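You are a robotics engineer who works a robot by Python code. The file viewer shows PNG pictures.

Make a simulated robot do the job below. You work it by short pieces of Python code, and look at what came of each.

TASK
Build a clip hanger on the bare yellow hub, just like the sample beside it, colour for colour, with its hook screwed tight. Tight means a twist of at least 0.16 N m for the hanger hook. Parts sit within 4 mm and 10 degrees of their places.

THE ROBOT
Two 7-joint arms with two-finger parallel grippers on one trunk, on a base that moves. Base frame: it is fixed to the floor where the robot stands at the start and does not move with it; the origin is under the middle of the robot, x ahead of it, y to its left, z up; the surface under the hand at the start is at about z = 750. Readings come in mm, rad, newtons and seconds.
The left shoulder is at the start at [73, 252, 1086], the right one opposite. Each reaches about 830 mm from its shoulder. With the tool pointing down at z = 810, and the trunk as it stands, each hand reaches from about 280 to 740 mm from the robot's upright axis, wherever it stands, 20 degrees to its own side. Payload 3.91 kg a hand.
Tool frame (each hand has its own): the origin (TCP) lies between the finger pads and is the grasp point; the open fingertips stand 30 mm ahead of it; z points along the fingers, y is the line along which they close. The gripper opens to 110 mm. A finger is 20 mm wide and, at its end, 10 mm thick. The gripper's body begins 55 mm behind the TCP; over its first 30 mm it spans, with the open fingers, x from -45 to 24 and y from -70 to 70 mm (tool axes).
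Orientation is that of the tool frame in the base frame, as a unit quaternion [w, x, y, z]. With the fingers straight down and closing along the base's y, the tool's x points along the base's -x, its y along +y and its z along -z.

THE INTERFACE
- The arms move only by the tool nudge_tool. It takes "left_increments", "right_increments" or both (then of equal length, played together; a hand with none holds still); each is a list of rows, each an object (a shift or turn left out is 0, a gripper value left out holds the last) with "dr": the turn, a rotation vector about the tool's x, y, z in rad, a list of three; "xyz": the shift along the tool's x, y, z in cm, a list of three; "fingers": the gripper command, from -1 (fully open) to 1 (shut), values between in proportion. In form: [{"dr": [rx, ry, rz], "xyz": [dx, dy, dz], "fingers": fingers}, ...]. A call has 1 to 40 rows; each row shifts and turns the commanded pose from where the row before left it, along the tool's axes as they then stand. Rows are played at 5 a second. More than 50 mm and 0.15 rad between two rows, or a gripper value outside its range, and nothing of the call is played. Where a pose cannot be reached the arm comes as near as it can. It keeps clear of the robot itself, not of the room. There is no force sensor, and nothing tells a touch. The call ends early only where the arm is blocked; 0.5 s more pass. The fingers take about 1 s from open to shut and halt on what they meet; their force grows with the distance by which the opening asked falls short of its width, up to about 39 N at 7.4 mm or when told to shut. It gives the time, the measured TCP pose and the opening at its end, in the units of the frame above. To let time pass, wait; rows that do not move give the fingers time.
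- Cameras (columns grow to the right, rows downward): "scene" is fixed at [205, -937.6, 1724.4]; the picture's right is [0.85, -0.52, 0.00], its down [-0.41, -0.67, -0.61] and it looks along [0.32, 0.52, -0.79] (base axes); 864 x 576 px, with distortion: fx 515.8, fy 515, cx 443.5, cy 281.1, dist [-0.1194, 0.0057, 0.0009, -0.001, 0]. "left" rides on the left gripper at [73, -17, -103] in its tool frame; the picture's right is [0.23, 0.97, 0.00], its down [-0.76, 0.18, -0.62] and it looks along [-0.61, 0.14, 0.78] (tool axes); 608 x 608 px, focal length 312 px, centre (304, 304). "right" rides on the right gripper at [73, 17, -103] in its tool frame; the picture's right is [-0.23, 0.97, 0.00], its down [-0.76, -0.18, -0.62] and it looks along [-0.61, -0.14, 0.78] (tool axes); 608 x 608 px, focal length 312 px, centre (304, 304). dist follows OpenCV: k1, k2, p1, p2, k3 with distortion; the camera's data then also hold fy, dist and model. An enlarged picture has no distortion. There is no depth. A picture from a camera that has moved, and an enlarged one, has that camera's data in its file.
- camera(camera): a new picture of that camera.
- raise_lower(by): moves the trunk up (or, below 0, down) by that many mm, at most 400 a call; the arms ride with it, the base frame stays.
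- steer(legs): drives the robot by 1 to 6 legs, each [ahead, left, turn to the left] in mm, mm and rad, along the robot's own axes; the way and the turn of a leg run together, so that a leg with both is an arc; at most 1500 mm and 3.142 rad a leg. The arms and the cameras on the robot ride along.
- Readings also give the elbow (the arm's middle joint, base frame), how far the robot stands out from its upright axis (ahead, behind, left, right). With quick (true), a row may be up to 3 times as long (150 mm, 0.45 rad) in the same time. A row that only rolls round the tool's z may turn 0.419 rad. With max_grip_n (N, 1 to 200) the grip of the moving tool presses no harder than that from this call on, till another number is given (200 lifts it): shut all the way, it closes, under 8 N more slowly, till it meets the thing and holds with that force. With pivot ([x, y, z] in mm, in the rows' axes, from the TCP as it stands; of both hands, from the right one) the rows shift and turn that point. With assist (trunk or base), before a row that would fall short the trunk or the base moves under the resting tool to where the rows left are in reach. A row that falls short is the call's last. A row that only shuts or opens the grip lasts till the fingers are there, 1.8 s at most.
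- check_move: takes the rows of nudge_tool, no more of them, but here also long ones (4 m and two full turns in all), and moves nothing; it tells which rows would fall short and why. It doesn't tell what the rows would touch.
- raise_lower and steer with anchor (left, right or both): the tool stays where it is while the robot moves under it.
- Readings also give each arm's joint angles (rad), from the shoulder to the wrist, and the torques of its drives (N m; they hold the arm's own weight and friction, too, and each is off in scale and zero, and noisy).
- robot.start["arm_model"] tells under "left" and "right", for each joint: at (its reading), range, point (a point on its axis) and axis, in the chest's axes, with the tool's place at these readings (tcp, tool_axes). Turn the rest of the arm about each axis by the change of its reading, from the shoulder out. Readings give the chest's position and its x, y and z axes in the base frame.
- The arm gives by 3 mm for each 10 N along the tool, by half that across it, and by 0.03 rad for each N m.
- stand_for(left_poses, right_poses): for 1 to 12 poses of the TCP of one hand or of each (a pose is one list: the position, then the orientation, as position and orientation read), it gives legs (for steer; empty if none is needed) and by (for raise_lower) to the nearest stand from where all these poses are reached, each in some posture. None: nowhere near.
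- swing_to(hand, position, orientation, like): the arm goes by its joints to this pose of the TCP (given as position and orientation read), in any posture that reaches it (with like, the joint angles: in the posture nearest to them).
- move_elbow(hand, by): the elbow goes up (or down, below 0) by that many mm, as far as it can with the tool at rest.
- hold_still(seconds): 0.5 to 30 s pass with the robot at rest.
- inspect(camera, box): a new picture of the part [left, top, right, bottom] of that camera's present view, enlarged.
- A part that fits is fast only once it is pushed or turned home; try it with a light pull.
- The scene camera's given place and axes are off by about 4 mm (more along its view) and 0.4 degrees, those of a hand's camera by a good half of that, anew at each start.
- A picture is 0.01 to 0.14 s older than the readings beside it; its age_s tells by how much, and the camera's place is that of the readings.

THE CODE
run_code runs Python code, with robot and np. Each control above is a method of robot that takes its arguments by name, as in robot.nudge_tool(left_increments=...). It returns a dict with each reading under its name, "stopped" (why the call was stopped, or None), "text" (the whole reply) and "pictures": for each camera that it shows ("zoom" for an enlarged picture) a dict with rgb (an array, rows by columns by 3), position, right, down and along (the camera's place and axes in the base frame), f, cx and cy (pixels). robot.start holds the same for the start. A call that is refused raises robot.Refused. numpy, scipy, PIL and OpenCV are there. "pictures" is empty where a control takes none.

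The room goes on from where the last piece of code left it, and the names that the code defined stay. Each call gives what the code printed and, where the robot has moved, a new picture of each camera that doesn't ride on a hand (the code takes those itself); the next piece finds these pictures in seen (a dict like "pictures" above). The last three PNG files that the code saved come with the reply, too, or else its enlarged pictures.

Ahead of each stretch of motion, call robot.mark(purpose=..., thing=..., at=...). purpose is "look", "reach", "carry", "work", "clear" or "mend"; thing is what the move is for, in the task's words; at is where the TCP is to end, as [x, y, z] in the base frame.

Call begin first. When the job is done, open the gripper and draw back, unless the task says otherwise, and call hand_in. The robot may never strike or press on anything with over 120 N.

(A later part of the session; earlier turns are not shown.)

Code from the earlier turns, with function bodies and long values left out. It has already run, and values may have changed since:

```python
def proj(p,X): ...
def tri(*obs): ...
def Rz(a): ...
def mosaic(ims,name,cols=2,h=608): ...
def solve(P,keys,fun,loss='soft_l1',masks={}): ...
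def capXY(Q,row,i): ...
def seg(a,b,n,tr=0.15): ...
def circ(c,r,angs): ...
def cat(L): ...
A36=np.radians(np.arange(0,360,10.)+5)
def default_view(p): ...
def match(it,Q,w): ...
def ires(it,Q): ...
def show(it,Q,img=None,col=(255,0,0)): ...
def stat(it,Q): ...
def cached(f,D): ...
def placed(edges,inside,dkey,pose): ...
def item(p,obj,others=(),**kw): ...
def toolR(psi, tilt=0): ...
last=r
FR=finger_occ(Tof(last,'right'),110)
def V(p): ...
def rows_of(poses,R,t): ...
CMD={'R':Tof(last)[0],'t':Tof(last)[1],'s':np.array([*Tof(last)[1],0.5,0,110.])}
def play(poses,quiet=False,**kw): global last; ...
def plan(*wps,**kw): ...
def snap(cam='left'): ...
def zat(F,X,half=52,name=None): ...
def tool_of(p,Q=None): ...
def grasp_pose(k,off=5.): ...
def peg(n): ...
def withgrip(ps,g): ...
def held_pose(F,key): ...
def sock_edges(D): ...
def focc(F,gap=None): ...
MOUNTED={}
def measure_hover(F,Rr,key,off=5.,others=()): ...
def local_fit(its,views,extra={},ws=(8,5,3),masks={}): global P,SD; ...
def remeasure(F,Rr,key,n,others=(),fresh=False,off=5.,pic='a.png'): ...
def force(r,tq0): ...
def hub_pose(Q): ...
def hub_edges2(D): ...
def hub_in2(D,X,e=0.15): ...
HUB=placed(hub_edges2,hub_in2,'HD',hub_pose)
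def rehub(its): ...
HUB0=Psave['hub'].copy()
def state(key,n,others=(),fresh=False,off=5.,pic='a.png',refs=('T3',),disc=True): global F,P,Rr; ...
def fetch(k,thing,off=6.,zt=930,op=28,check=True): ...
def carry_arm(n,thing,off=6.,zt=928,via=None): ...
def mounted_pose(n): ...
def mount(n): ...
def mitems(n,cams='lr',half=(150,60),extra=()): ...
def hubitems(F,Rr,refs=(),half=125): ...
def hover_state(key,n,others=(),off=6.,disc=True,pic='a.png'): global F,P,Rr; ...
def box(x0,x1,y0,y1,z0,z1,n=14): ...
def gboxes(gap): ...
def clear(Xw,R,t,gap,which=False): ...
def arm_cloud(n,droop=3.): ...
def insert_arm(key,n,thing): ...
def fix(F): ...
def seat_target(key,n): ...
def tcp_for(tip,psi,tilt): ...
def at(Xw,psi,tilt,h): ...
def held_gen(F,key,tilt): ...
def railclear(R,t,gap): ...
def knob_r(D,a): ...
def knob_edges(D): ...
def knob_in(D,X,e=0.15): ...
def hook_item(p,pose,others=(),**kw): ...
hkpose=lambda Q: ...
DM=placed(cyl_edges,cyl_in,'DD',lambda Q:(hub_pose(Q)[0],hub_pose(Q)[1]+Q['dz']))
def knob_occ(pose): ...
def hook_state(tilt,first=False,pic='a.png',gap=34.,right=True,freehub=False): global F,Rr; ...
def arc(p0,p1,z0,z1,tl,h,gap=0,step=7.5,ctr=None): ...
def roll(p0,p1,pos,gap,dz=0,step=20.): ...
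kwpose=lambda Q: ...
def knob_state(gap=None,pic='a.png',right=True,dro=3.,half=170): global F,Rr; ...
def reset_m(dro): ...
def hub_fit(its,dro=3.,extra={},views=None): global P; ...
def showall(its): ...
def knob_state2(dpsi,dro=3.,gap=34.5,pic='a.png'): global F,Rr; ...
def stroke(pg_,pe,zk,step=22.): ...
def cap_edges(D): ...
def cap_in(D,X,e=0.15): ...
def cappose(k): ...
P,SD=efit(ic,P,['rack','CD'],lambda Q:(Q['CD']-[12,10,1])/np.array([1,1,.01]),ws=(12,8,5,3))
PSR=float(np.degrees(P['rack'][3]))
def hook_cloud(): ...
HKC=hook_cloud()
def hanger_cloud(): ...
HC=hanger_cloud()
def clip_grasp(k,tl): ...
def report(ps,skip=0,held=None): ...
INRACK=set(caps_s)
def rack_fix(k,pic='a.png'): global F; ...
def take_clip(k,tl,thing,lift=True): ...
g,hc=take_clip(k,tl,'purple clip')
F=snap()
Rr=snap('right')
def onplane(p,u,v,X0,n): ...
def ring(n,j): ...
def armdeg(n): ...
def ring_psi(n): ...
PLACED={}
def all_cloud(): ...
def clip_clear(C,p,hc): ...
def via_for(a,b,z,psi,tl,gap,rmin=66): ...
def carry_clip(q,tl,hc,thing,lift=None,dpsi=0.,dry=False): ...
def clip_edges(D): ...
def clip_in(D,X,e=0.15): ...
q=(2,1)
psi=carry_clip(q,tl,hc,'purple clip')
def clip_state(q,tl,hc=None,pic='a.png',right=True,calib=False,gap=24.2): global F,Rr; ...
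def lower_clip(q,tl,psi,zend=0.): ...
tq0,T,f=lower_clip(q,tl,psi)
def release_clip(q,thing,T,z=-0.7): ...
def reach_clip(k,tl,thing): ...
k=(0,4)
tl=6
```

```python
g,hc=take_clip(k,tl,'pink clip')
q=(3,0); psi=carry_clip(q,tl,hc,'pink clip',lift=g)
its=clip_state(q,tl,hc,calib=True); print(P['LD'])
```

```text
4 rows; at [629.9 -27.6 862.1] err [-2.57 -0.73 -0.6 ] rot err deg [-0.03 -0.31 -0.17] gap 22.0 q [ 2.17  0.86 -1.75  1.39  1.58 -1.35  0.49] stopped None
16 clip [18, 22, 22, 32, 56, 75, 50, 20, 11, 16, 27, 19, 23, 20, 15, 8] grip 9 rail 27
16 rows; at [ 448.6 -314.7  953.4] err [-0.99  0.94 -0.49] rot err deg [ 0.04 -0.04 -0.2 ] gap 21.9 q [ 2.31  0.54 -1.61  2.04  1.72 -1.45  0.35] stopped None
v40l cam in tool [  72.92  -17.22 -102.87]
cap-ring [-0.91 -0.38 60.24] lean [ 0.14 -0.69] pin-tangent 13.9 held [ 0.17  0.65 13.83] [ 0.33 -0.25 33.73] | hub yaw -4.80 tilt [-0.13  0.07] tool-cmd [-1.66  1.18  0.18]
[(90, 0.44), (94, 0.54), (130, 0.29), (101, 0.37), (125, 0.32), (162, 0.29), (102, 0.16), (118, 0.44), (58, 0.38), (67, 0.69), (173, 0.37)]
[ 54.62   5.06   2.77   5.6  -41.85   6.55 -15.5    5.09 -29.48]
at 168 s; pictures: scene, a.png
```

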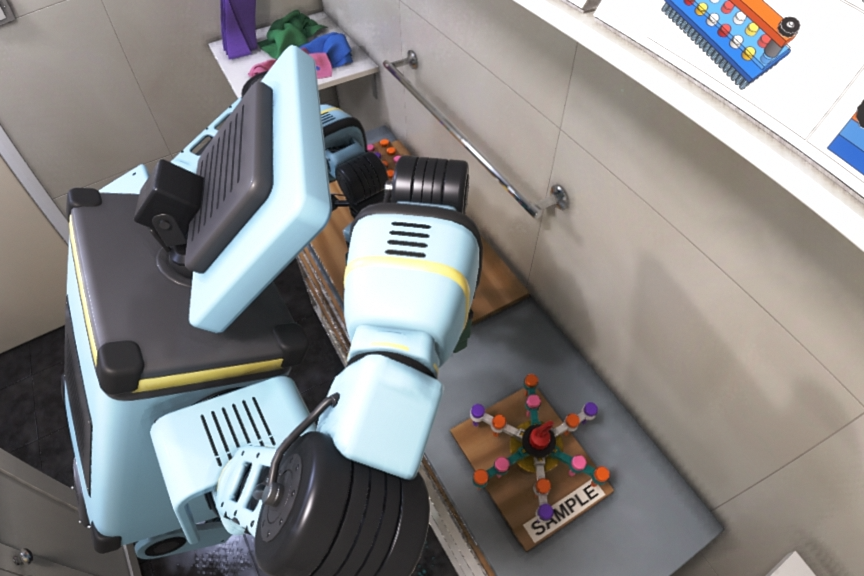

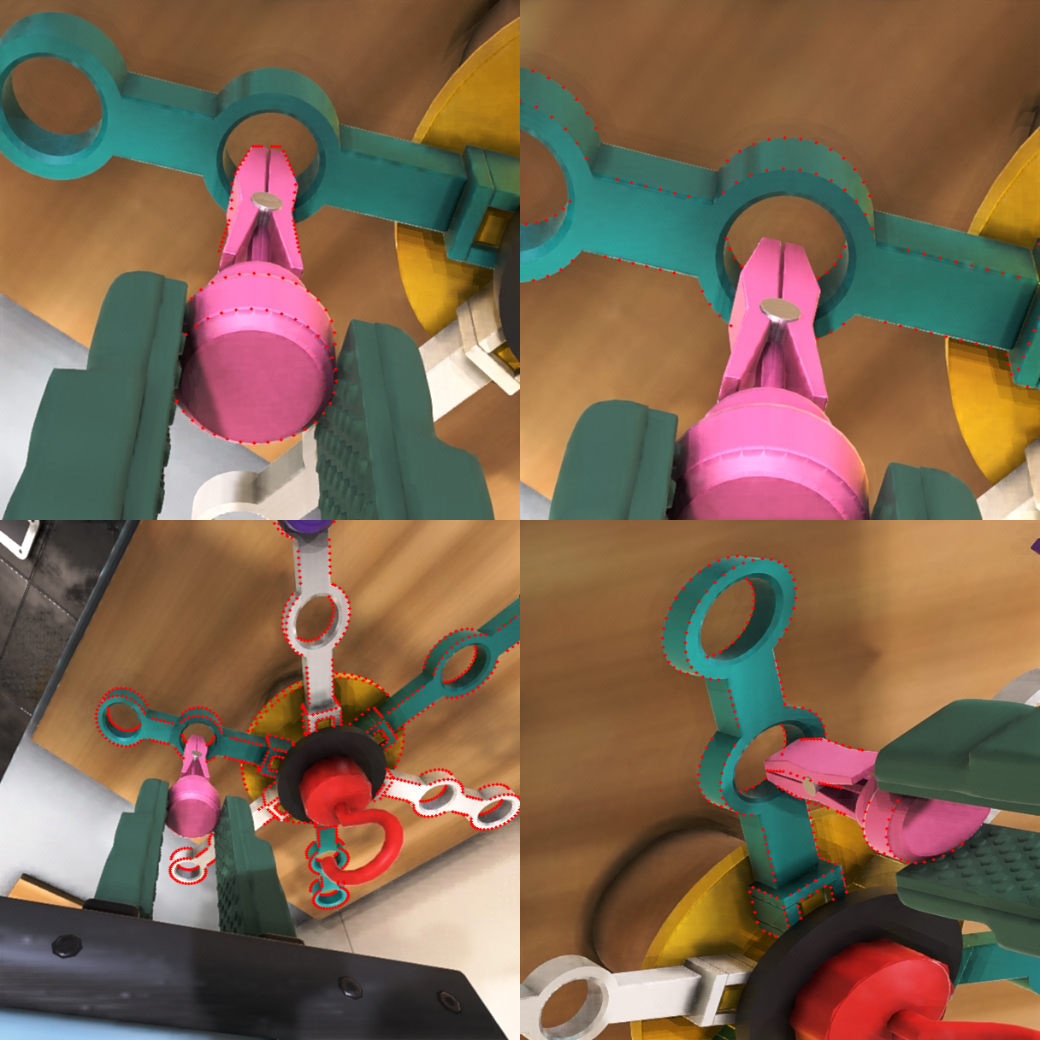

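```python
b=held_gen(F,'hc',tl)(P)[1]
za_=zat(F,b-[0,0,35],52); zb_=zat(Rr,b-[0,0,28],30)
mosaic([za_['rgb'],zb_['rgb']],'a.png',h=912)
```

```text
at 168 s; pictures: a.png
```

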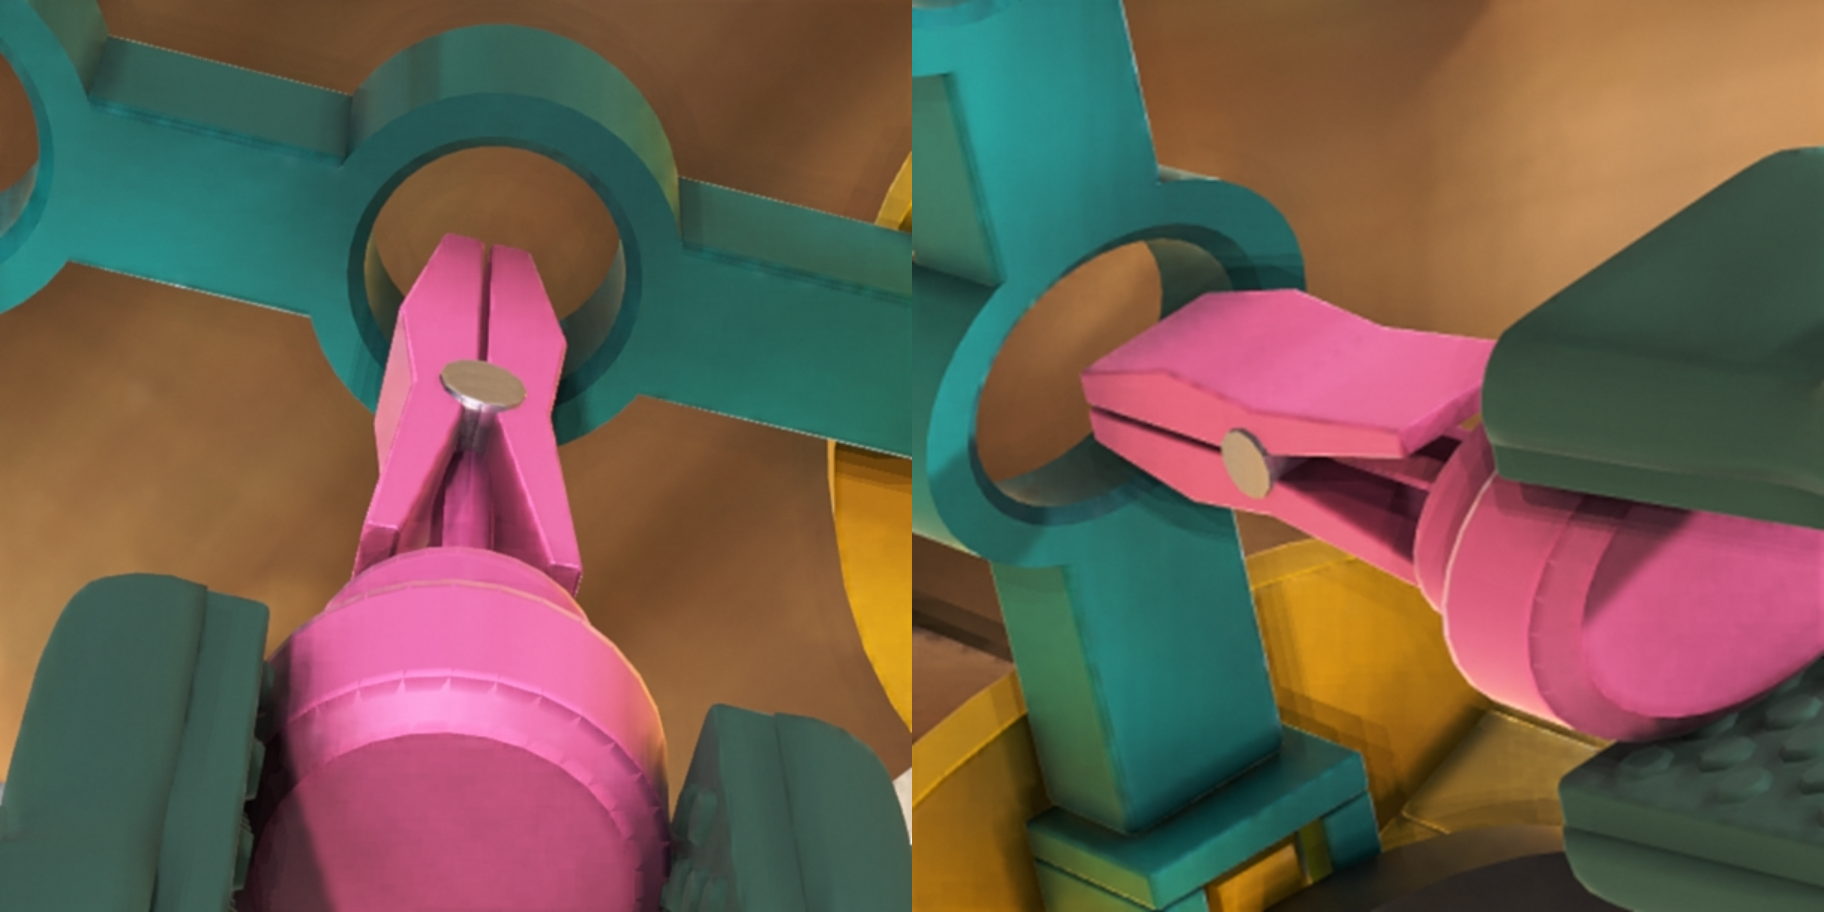

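```python
Rw,tw=held_gen(F,'hc',tl)(P); Rl=Rz(np.radians(psi))
pl={'tipL':(445,233),'tipR':(530,253),'shL':(403,305),'shR':(567,344),'wL':(411,378),'wR':(552,415),'hL':(367,523),'bshL':(374,425)}
pr_={'tipL':(170,376),'tipR':(184,442),'shL':(257,372),'shR':(284,500),'wL':(335,410),'wR':(362,513),'hL':(487,431),'bshL':(384,290)}
for k_ in pl:
    X,e=tri((V(za_),*(np.array(pl[k_])/1.5)),(V(zb_),*(np.array(pr_[k_])/1.5))); print(k_,Rl.T@(X-tw),e)
```

```text
tipL [ -0.07  -1.14 -63.51] [2.13, 2.13]
tipR [ -0.03   4.99 -63.96] [1.92, 1.92]
shL [ -0.01  -3.74 -51.24] [1.98, 1.98]
shR [  0.08   7.67 -51.76] [1.7, 1.7]
wL [  0.21  -2.66 -41.61] [2.01, 2.01]
wR [  0.19   6.6  -41.55] [1.56, 1.56]
hL [  0.5   -4.68 -22.92] [1.77, 1.77]
bshL [ -0.76  -8.   -36.55] [1.82, 1.82]
at 168 s; pictures: none, as the robot has not moved
```

```python
def cp(D,name):
    Ln,th,tw_,sw,sz,hw,hz,ww,wz=D; f,k_,s=name
    y,z={'t':(tw_,-Ln),'s':(sw,sz),'w':(ww,wz),'h':(hw,hz)}[k_]
    return np.array([-th if f=='f' else th,y*(-1 if s=='L' else 1),z])
ol={'ftL':(445,233),'ftR':(530,253),'fsL':(403,305),'fsR':(567,344),'fwL':(411,378),'fwR':(552,415),'fhL':(367,523),'fhR':(580,568),'bsL':(374,425)}
or_={'btL':(170,376),'btR':(184,442),'bsL':(257,372),'bsR':(284,500),'bwL':(335,410),'bwR':(362,513),'bhL':(487,431),'fsL':(384,290),'ftL':(290,294),'fwL':(473,327)}
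pose=held_gen(F,'hc',tl); icap=item(its[0]['p'],placed(cap_edges,cap_in,'CD',pose),[focc(F,24.2)],ws=3); match(icap,P,6)
def fp(Q):
    R,t=pose(Q); r=[ires(icap,Q)/1.5]
    for p,o in ((za_,ol),(zb_,or_)):
        r.append(((proj(default_view(p)(Q),np.array([R@cp(Q['LD'],n_)+t for n_ in o]))-np.array(list(o.values()))/1.5)/1.5).ravel())
    return np.concatenate(r)
P,SD,rr=solve(P,['hc','LD'],fp); print(np.degrees(P['hc'][:3]),P['hc'][3:],P['LD'],np.std(rr.fun))
its=clip_state(q,tl)
```

```text
[-0.4  -0.43  0.9 ] [ 0.87 -0.38 32.7 ] [ 56.78   4.42   2.97   5.54 -44.75   6.4  -16.53   4.45 -35.05] 1.0637131861612827
v41l cam in tool [  72.92  -17.22 -102.87]
cap-ring [-1.09 -0.51 60.46] lean [ 0.45 -0.07] pin-tangent -1.2 held [-0.5   0.15 -1.18] [ 0.33 -0.38 33.56] | hub yaw -4.81 tilt [-0.04  0.04] tool-cmd [-1.68  1.04  0.13]
[(92, 0.59), (93, 0.55), (130, 0.28), (101, 0.35), (125, 0.3), (162, 0.28), (102, 0.18), (117, 0.41), (57, 0.38), (71, 0.45), (171, 0.37)]
at 168 s; pictures: a.png
```

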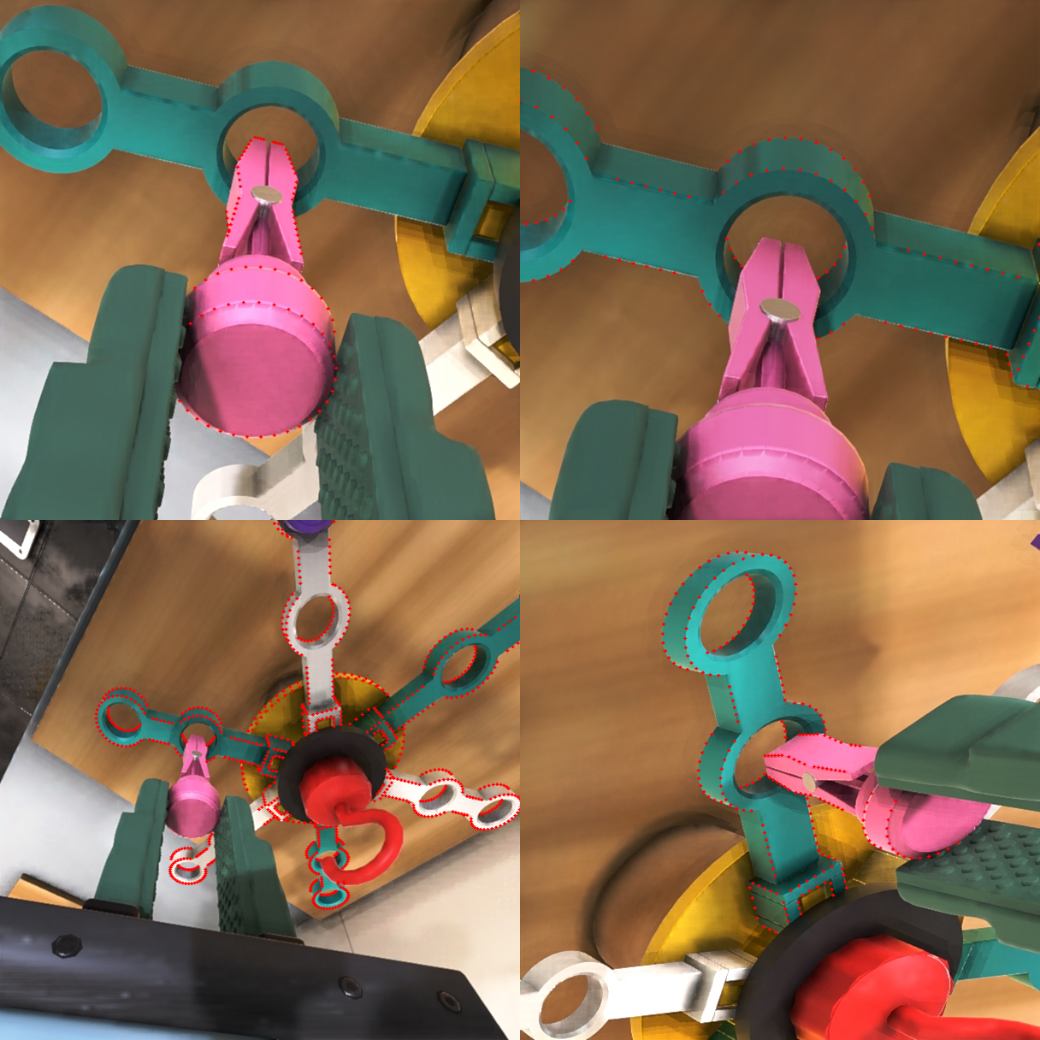

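```python
tq0,T,f=lower_clip(q,tl,psi,zend=-4.5)
its=clip_state(q,tl)
```

```text
8 rows; at [ 447.9 -315.   891.5] err [-1.14 -0.99  2.45] rot err deg [ 0.08 -0.6  -0.01] gap 21.9 q [ 2.22  0.53 -1.71  2.06  1.57 -1.35  0.38] stopped None
force [-4.39 -0.7  -6.14]
v42l cam in tool [  72.84  -16.36 -102.2 ]
cap-ring [-0.61 -0.27 -0.16] lean [-0.15  0.04] pin-tangent 0.1 held [-0.38  0.1   0.46] [ 0.26 -0.31 33.61] | hub yaw -4.33 tilt [ 0.34 -0.54] tool-cmd [-0.87 -0.96  3.42]
[(83, 0.68), (28, 1.16), (68, 0.46), (64, 0.6), (117, 0.36), (114, 0.33), (41, 0.29), (47, 0.46), (42, 0.37), (59, 0.39), (110, 0.37)]
at 170 s; pictures: scene, a.png
```

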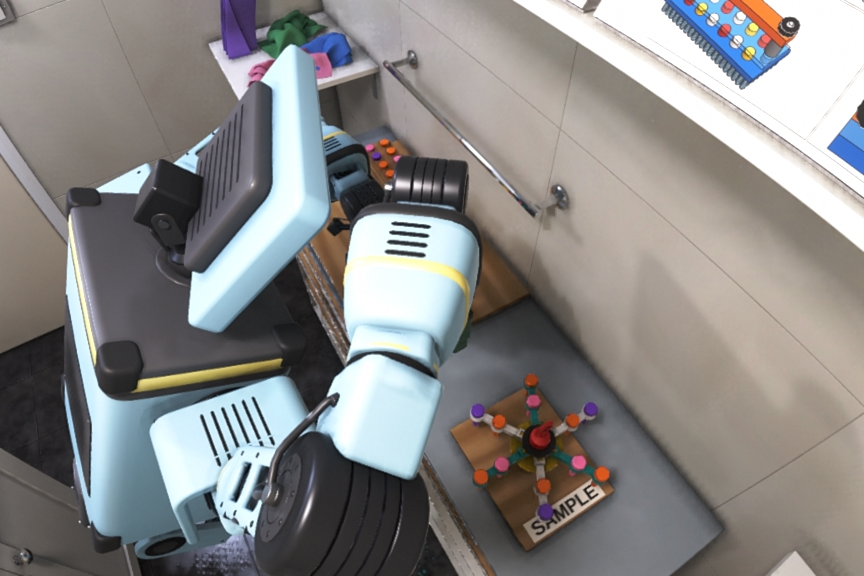

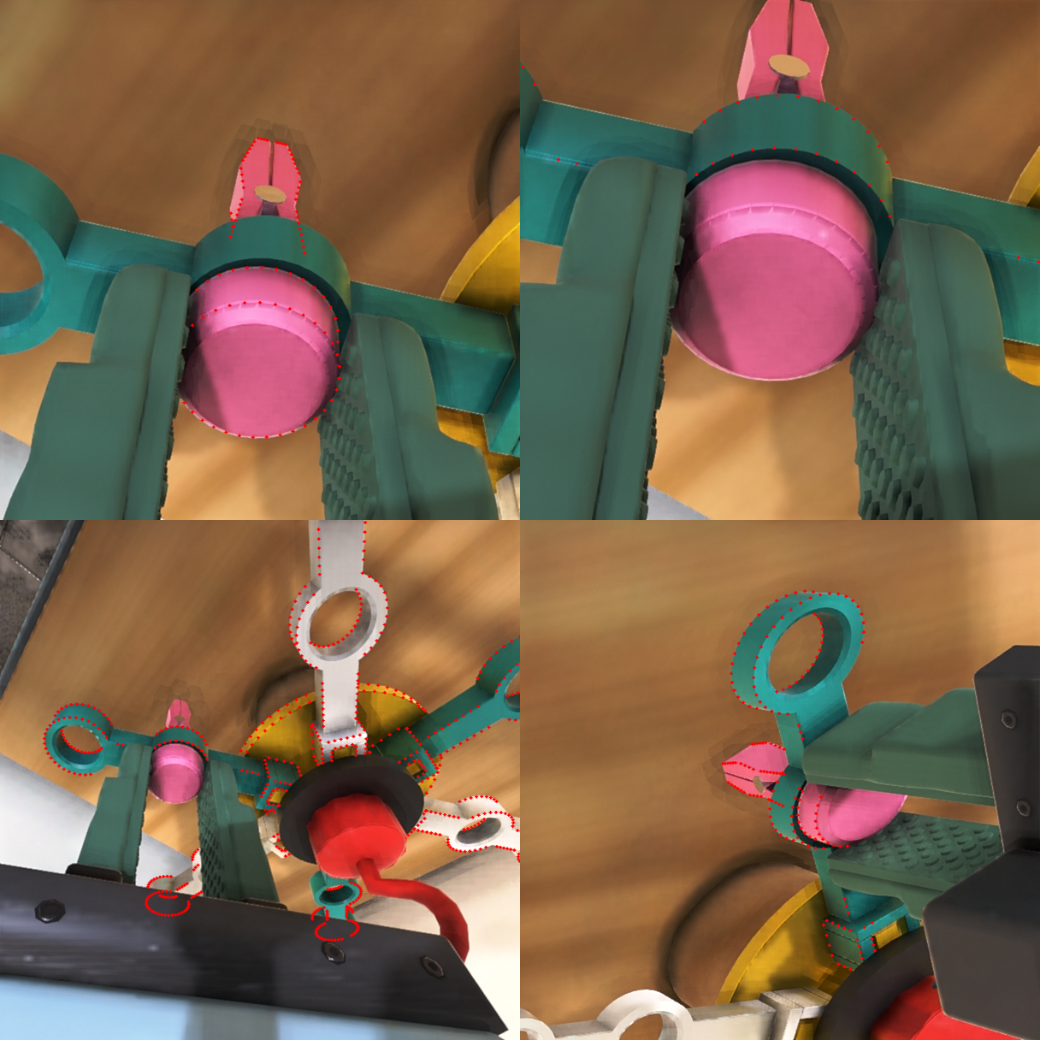

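```python
robot.mark(purpose='work',thing='pink clip',at=[float(x) for x in T(3.5)[:3]])
r=play(plan((T(3.5),0,5))); print(force(r,tq0))
its=clip_state(q,tl)
```

```text
2 rows; at [ 448.4 -315.2  897.3] err [-0.64 -1.19  0.25] rot err deg [ 0.14 -0.5  -0.02] gap 21.9 q [ 2.23  0.53 -1.71  2.06  1.59 -1.36  0.37] stopped None
[-5.51 -0.11  1.76]
v43l cam in tool [  73.21  -16.56 -102.68]
cap-ring [-0.66 -0.28  3.97] lean [ 0.08 -0.02] pin-tangent 0.7 held [-0.38  0.1   0.87] [ 0.18 -0.23 33.85] | hub yaw -4.69 tilt [-0.2   0.08] tool-cmd [-0.96 -0.42  0.84]
[(79, 0.72), (28, 1.0), (73, 0.44), (65, 0.55), (119, 0.35), (115, 0.27), (59, 0.3), (54, 0.45), (42, 0.36), (54, 0.44), (115, 0.41)]
at 171 s; pictures: scene, a.png
```

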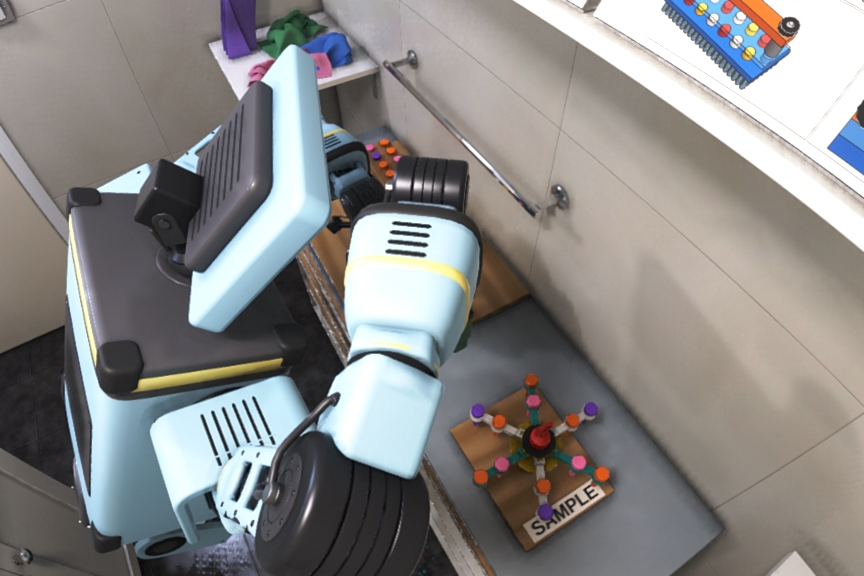

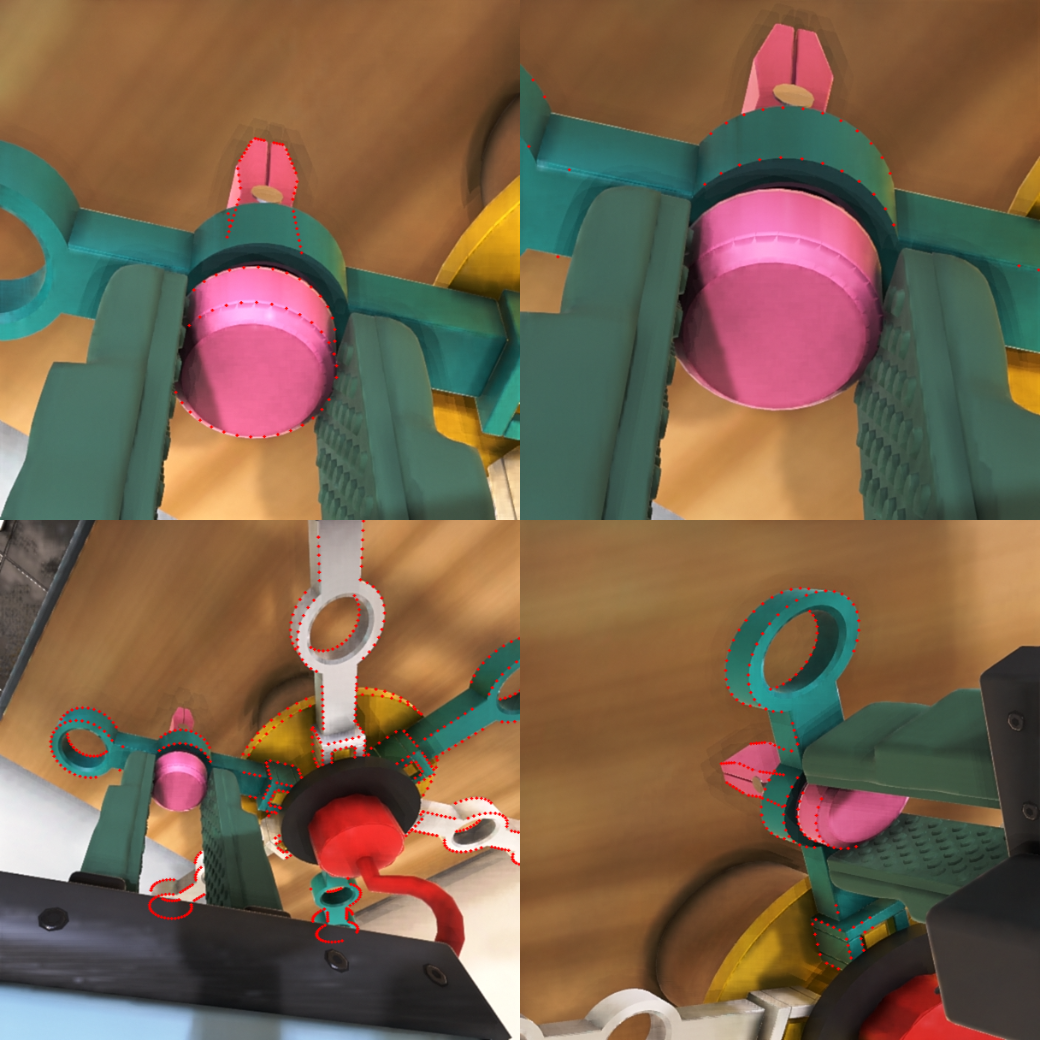

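```python
r=play(plan((T(-9),0,5))); print(force(r,tq0))
its=clip_state(q,tl,pic=None)
r=play(plan((T(2.5),0,6))); print(force(r,tq0))
its=clip_state(q,tl)
```

```text
3 rows; at [ 448.3 -316.3  891.4] err [-0.74 -2.29  6.85] rot err deg [-0.02 -0.54 -0.08] gap 21.9 q [ 2.22  0.53 -1.71  2.06  1.57 -1.35  0.38] stopped None
[ -2.29  -0.83 -13.99]
v44l cam in tool [  74.    -17.82 -103.52]
cap-ring [-0.64 -0.34 -0.19] lean [-0.59 -0.02] pin-tangent -1.1 held [-0.06  0.08 -0.47] [ 0.24  0.05 33.58] | hub yaw -4.22 tilt [ 0.52 -1.07] tool-cmd [-1.38 -1.38  7.14]
[(82, 0.58), (27, 1.46), (64, 0.5), (62, 0.67), (117, 0.42), (116, 0.4), (41, 0.57), (47, 0.62), (43, 0.31), (57, 0.5), (108, 0.33)]
2 rows; at [ 448.7 -315.3  897.3] err [-0.34 -1.29  1.25] rot err deg [ 0.04 -0.04 -0.2 ] gap 22.0 q [ 2.22  0.53 -1.7   2.06  1.59 -1.36  0.37] stopped None
[-1.61 -0.95  0.16]
v45l cam in tool [  74.06  -17.75 -101.58]
cap-ring [-0.65  0.05  3.61] lean [-0.09 -0.06] pin-tangent 0.6 held [0.03 0.09 1.17] [ 0.19  0.14 33.68] | hub yaw -4.42 tilt [-0.05  0.04] tool-cmd [-1.1  -0.61  1.18]
[(76, 0.62), (28, 1.14), (71, 0.56), (68, 0.56), (119, 0.49), (117, 0.4), (59, 0.46), (52, 0.48), (42, 0.25), (54, 0.38), (115, 0.39)]
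at 172 s; pictures: scene, a.png
```

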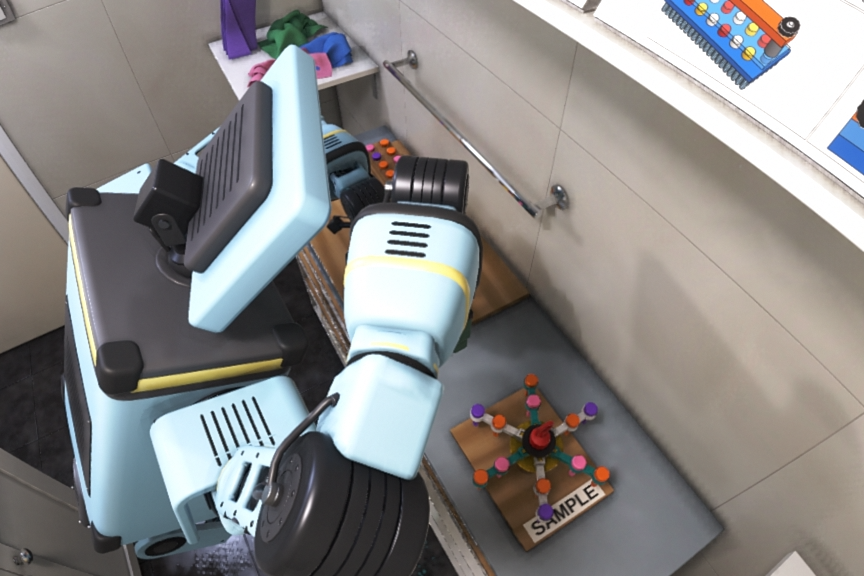

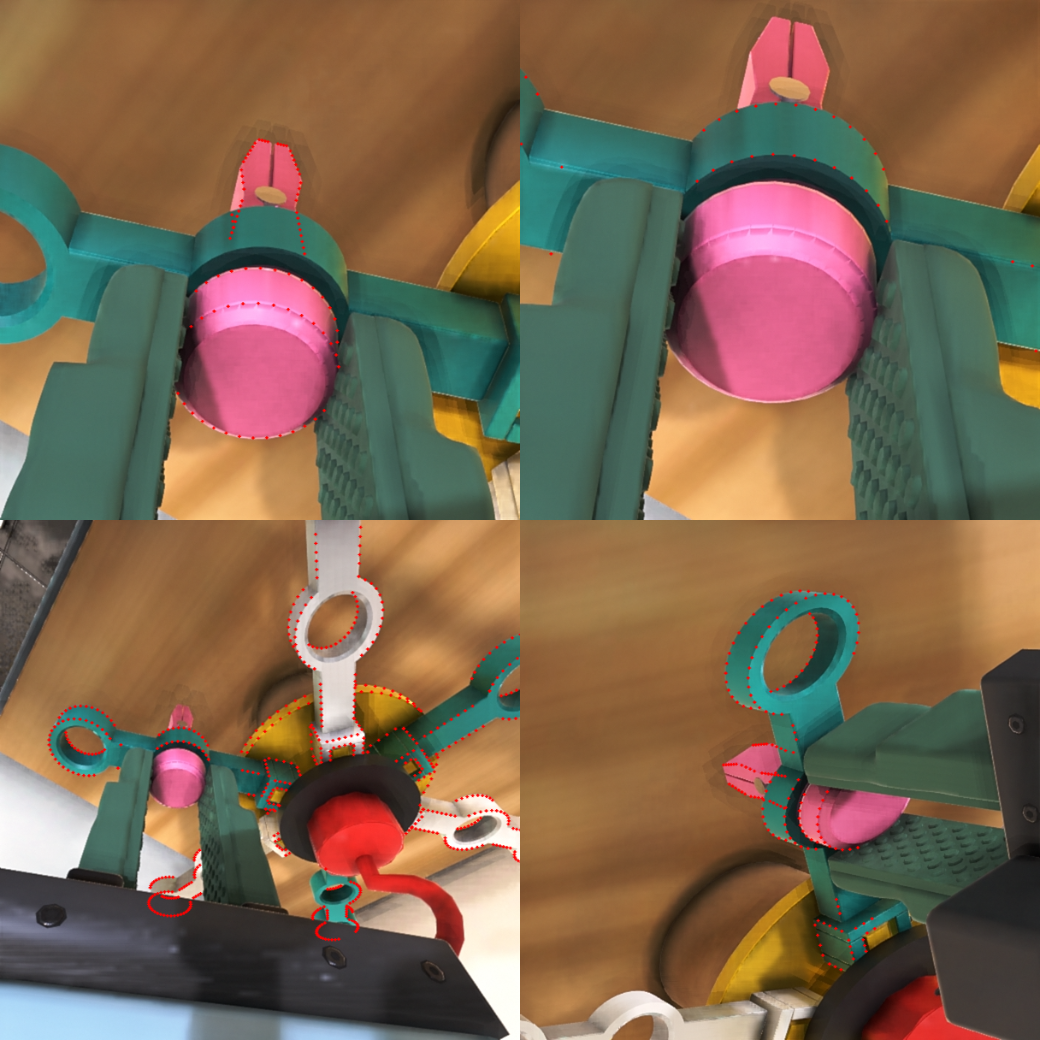

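```python
release_clip(q,'pink clip',T,z=-0.5)
P['ht']=np.zeros(2); P['LD'][0]=56.2; P['LD'][4]=-44.2
def clip_clear(C,p,hc):
    b=p[:3]+toolR(p[3],p[4])@hc; d=C-b; dz=np.maximum(np.maximum(-56.3-d[:,2],d[:,2]-10),0); dr=np.maximum(np.hypot(d[:,0],d[:,1])-np.where(d[:,2]<-15,8,12),0)
    return float(np.hypot(dz,dr).min())
def carry_clip(q,tl,hc,thing,lift):
    psi=ring_psi(q[0]); hov=at(ring(*q)+[0,0,63],psi,tl,hc); s=CMD['s']; zt=hov[2]+16
    w=[((*(lift+[0,0,56]),s[3],tl,0),0,24),((*(lift+[-3,0,92]),s[3],tl,0),30,42)]
    vi=via_for(lift,hov,zt,psi,tl,0,rmin=70)
    if not vi:
        m=lift+(hov-lift)*.55; vi=[((m[0],m[1],zt,s[3]+.6*(psi-s[3]),tl,0),40,42)]
    ps=plan(*w,*vi,((hov[0],hov[1],zt,psi,tl,0),16,42),((*hov,psi,tl,0),0,10))
    C=all_cloud(); cc=[clip_clear(C,p,hc) for p in ps]; gc=[clear(C,toolR(p[3],p[4]),p[:3],24) for p in ps]; rc=min(railclear(toolR(p[3],p[4]),p[:3],24) for p in ps)
    print(len(ps),'clip',[round(x) for x in cc],'grip',round(min(gc[1:])),'rail',round(rc))
    assert min(cc[:-1])>8 and min(gc[1:])>6 and rc>11
    rr=robot.check_move(left_increments=rows_of(ps,CMD['R'],CMD['t'])[0]); assert rr['text'].startswith('every'),rr['text']
    robot.mark(purpose='carry',thing=thing,at=[float(x) for x in hov-[0,0,63]])
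    r=play(ps); assert 19<r['left_finger_gap']<25.5 and not r['stopped']; return psi
def bring(k_,q_,thing_,pic='a.png'):
    global k,q,tl,thing,g,hc,psi,its
    k,q,thing=k_,q_,thing_; tl=(6,15)[k[0]]
    reach_clip(k,tl,thing); its=rack_fix(k,pic=None)
    assert stat(its[0],P)[0]>35 and stat(its[0],P)[2]<1.0 and np.linalg.norm(tool_of(F)[1]-CMD['t'])<5.5
    g,hc=take_clip(k,tl,thing)
    psi=carry_clip(q,tl,hc,thing,g)
    its=clip_state(q,tl,hc,right=False,pic=pic)
def finish():
    Rw,tw=held_gen(F,'hc',tl)(P); d=tw-ring(*q)
    assert np.hypot(*d[:2])<5.5 and abs(np.degrees(P['hc'][2]))<6 and np.degrees(np.hypot(*Rw[:2,2]))<2.5 and stat(its[0],P)[2]<1 and stat(its[1],P)[2]<1
    tq0,T,f=lower_clip(q,tl,psi,zend=-0.8)
    assert abs(last['left_position'][2]-CMD['t'][2])<4.5 and f[2]>-12
    release_clip(q,thing,T,z=-0.8)
bring((0,3),(4,0),'orange clip')
```

```text
14 grip [5, 17, 19, 26, 24, 24, 23, 25, 55, 57, 37, 31, 14, 6] rail 27
14 rows; at [632.7  12.5 876.1] err [-0.82 -2.31  0.9 ] rot err deg [-0.25  0.04 -0.3 ] gap 31.0 q [ 2.16  0.9  -1.74  1.31  1.6  -1.36  0.37] stopped None
v46l cam in tool [  74.14  -16.47 -101.18]
rack view [-2.58 -0.76 -1.04 -0.1   0.49 -0.09] [0.22 0.34 0.12] tool-cmd [-1.39 -1.61 -0.16] [(55, 0.59), (55, 0.28), (0, None), (46, 0.34), (32, 0.32), (12, 0.25), (36, 0.4), (54, 0.29)]
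4 rows; at [634.   13.4 864.3] err [ 0.48 -1.71  1.6 ] rot err deg [-0.25  0.04 -0.3 ] gap 22.0 q [ 2.14  0.9  -1.74  1.3   1.59 -1.34  0.36] stopped None
16 clip [18, 22, 22, 35, 42, 46, 62, 63, 29, 19, 22, 23, 25, 22, 15, 8] grip 28 rail 27
16 rows; at [ 510.6 -361.4  955.8] err [0.32 0.09 0.08] rot err deg [-0.27  0.28 -0.19] gap 22.4 q [ 2.34  0.32 -1.68  1.74  1.69 -1.47  1.31] stopped None
v47l cam in tool [  75.23  -16.32 -102.87]
cap-ring [-2.15  0.72 61.16] lean [0.46 0.25] pin-tangent 10.6 held [-0.07  0.32 11.09] [ 2.46 -0.08 34.7 ] | hub yaw -4.15 tilt [-0.08 -0.05] tool-cmd [-1.33  0.6   0.34]
[(88, 0.41), (90, 0.61), (117, 0.28), (124, 0.51), (103, 0.38), (101, 0.34), (159, 0.23), (102, 0.35), (59, 0.38)]
at 181 s; pictures: scene, a.png
```

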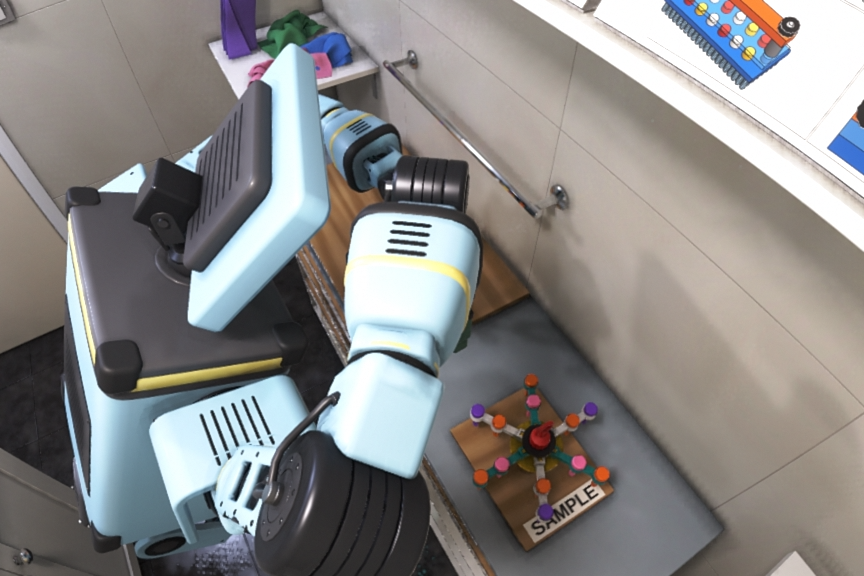

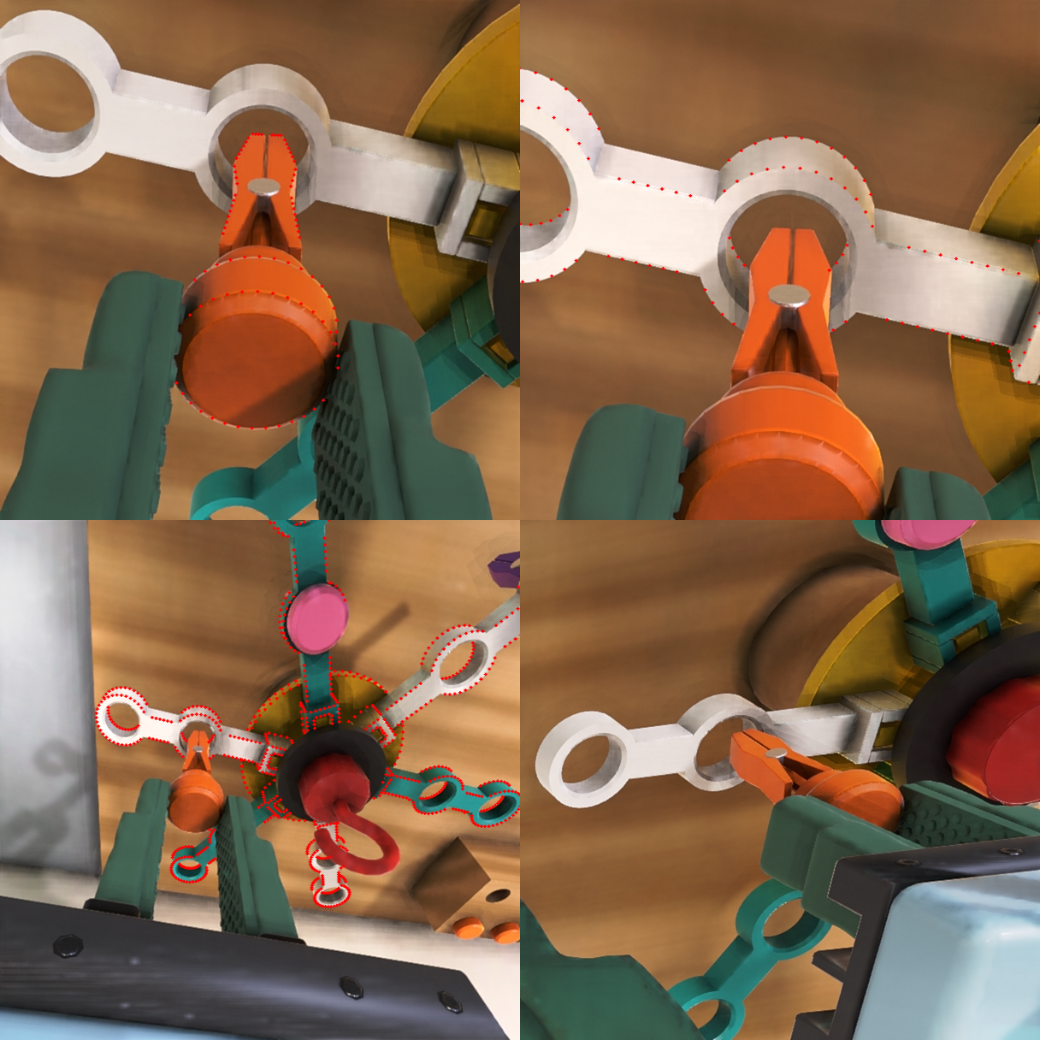

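```python
def lower_clip(q,tl,psi0,zend=0.):
    Rw,tw=held_gen(F,'hc',tl)(P); e=(np.degrees(np.arctan2(Rw[1,0],Rw[0,0]))-armdeg(q[0]))%180-90
    psi=psi0-(e if abs(e)>2 else 0)
    fix(F); h=P['hc'][3:].copy(); rg=ring(*q); tq0=np.array(last['left_joint torques'])
    z0=(CMD['t']+toolR(psi0,tl)@h-rg)[2]; T=lambda z,p=psi:(*at(rg+[0,0,z],p,tl,h),p,tl,0)
    ps=plan((T(z0-6,psi0+.2*(psi-psi0)),3,6),(T(24),0,14),(T(12),0,14),(T(zend),0,6))
    assert min(clear(HKC,toolR(p[3],p[4]),p[:3],31) for p in ps)>5 and min(railclear(toolR(p[3],p[4]),p[:3],31) for p in ps)>10
    r=play(ps); f=force(r,tq0); print('force',f); return tq0,T,f
def finish():
    Rw,tw=held_gen(F,'hc',tl)(P); d=tw-ring(*q)
    assert np.hypot(*d[:2])<5.5 and abs(np.degrees(P['hc'][2]))<16 and np.degrees(np.hypot(*Rw[:2,2]))<2.5 and stat(its[0],P)[2]<1 and stat(its[1],P)[2]<1
    tq0,T,f=lower_clip(q,tl,psi,zend=-0.8)
    assert abs(last['left_position'][2]-CMD['t'][2])<4.5 and f[2]>-12
    release_clip(q,thing,T,z=-0.8)
finish()
bring((0,1),(4,1),'purple clip')
```

```text
9 rows; at [ 513.2 -363.2  896.2] err [ 2.14 -1.7   2.1 ] rot err deg [ 0.27 -0.06 -0.29] gap 22.4 q [ 2.24  0.32 -1.74  1.75  1.58 -1.38  1.14] stopped None
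force [-1.01  0.19 -0.72]
16 grip [6, 15, 17, 26, 25, 24, 29, 57, 56, 54, 52, 38, 36, 31, 14, 6] rail 27
16 rows; at [639.7  97.5 875.7] err [ 4.08 -1.27  0.5 ] rot err deg [-0.02  0.16 -0.4 ] gap 31.3 q [ 2.18  0.93 -1.77  1.08  1.66 -1.37  0.1 ] stopped None
v48l cam in tool [  72.89  -17.2  -101.95]
rack view [-1.13 -0.44 -0.59  0.59  0.91 -0.12] [0.27 0.35 0.15] tool-cmd [ 4.77 -0.74  0.59] [(55, 0.46), (18, 0.31), (46, 0.29), (54, 0.24), (54, 0.34), (0, None), (50, 0.31)]
4 rows; at [635.4  96.1 863.2] err [-0.23 -2.97  0.5 ] rot err deg [-0.26 -0.08 -0.19] gap 22.2 q [ 2.16  0.95 -1.76  1.11  1.65 -1.34  0.12] stopped None
19 clip [18, 22, 22, 26, 28, 38, 46, 49, 62, 64, 35, 20, 22, 23, 23, 15, 18, 15, 7] grip 27 rail 27
19 rows; at [ 504.3 -403.9  955.2] err [-2.49 -0.61 -0.78] rot err deg [-0.17  0.16 -0.22] gap 22.2 q [ 2.36  0.2  -1.68  1.67  1.71 -1.46  1.35] stopped None
v49l cam in tool [  73.59  -17.25 -102.59]
cap-ring [-4.87  0.09 62.05] lean [0.27 0.54] pin-tangent 0.0 held [-0.44  0.1   1.06] [ 1.29 -0.28 33.86] | hub yaw -3.47 tilt [-0.08  0.09] tool-cmd [-3.9   0.02  0.18]
[(92, 0.39), (68, 0.51), (123, 0.32), (87, 0.5), (76, 0.36), (127, 0.51), (138, 0.29), (86, 0.41), (60, 0.4)]
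at 193 s; pictures: scene, a.png
```

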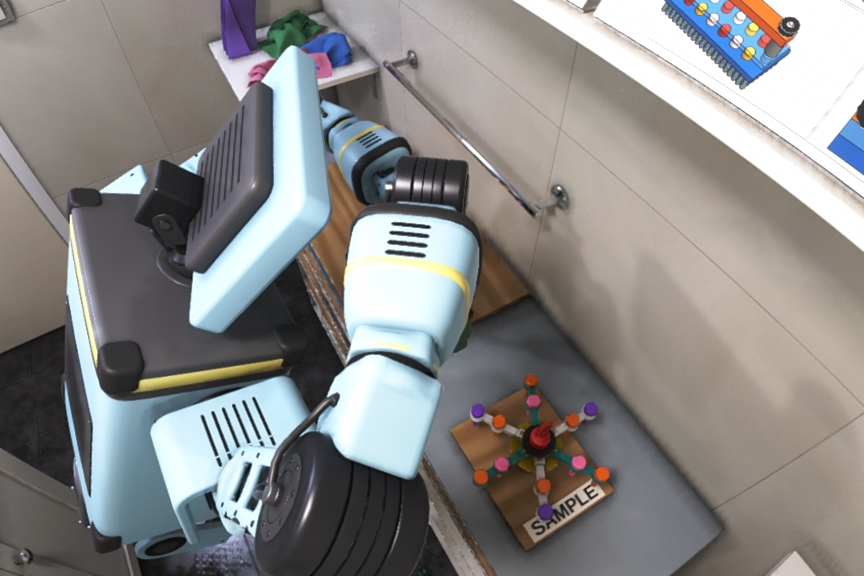

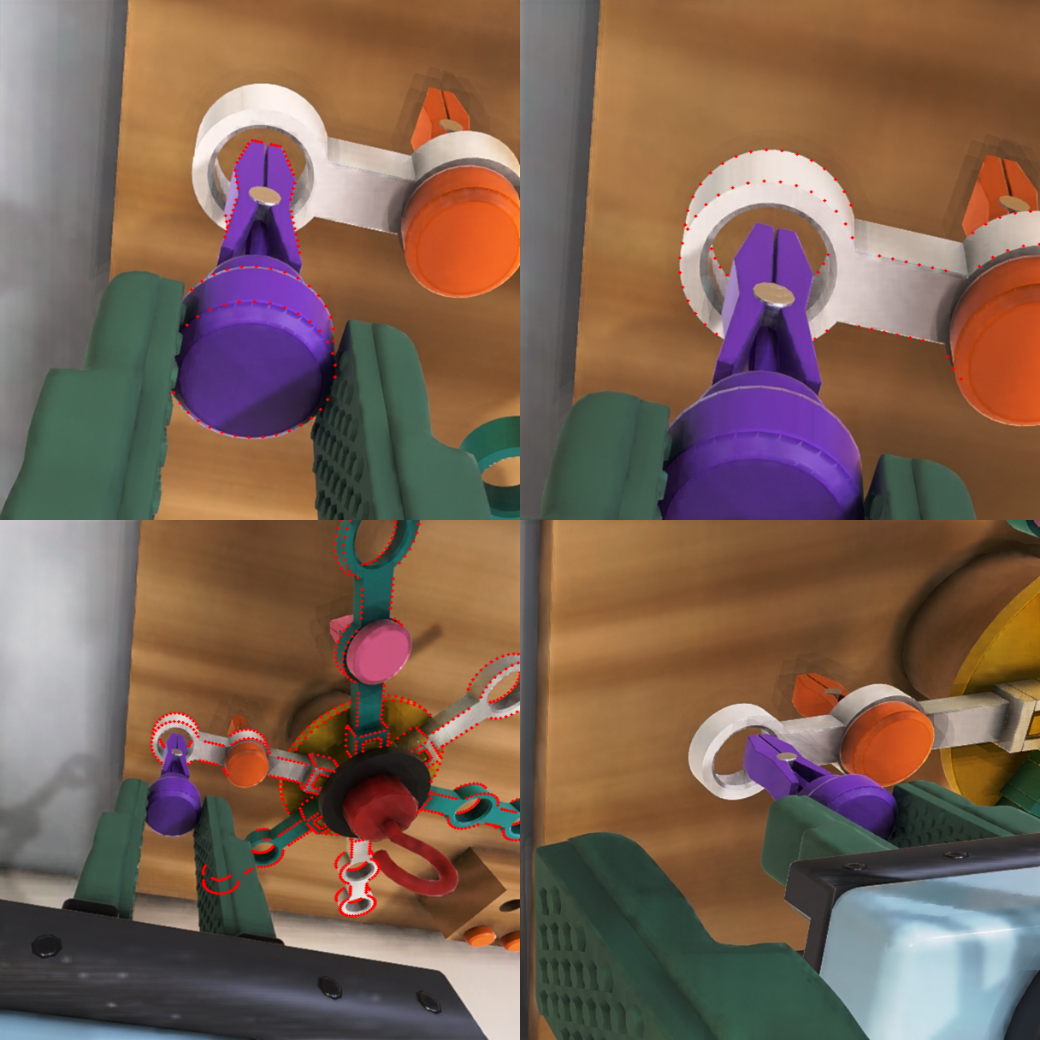

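```python
CMD['R']=Rz(np.radians(-0.38))@CMD['R']
finish()
bring((0,0),(5,0),'pink clip')
```

```text
7 rows; at [ 509.9 -404.4  893.6] err [ 2.23 -0.96  0.3 ] rot err deg [-0.19  0.16  0.24] gap 22.2 q [ 2.25  0.19 -1.76  1.66  1.6  -1.38  1.38] stopped None
force [-1.41  0.3   1.23]
18 grip [5, 16, 22, 23, 26, 25, 24, 31, 59, 57, 55, 53, 38, 37, 36, 31, 14, 6] rail 29
18 rows; at [637.5 138.2 876.7] err [ 0.83 -2.55  1.5 ] rot err deg [-0.27 -0.19  0.04] gap 31.0 q [ 2.18  0.94 -1.78  0.96  1.7  -1.36 -0.02] stopped None
v50l cam in tool [  74.23  -16.01 -102.34]
rack view [-0.96  0.92 -0.44 -0.1   0.92  0.17] [0.33 0.34 0.22] tool-cmd [ 0.28 -1.21  1.47] [(55, 0.61), (48, 0.36), (16, 0.28), (42, 0.18), (52, 0.2)]
4 rows; at [636.5 141.2 862.6] err [-0.18  0.15 -0.1 ] rot err deg [-0.27 -0.19  0.04] gap 22.6 q [ 2.15  0.94 -1.78  0.95  1.7  -1.33 -0.03] stopped None
18 clip [20, 24, 24, 32, 37, 29, 34, 48, 51, 57, 69, 47, 22, 21, 29, 23, 15, 7] grip 35 rail 29
18 rows; at [ 579.6 -330.1  953.2] err [-1.08  0.63 -2.44] rot err deg [-0.16 -0.05  0.23] gap 22.6 q [ 2.36  0.26 -1.76  1.43  1.74 -1.53  2.11] stopped None
v51l cam in tool [  72.74  -16.66 -103.07]
cap-ring [-1.27  1.26 61.37] lean [0.18 0.16] pin-tangent 0.3 held [ 0.1  0.1 -0. ] [ 1.3  -0.14 32.42] | hub yaw -3.53 tilt [-0.12  0.06] tool-cmd [-1.44  0.82 -1.86]
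[(92, 0.36), (92, 0.62), (98, 0.19), (130, 0.42), (109, 0.34), (78, 0.54), (100, 0.3), (166, 0.28), (58, 0.36)]
at 205 s; pictures: scene, a.png
```

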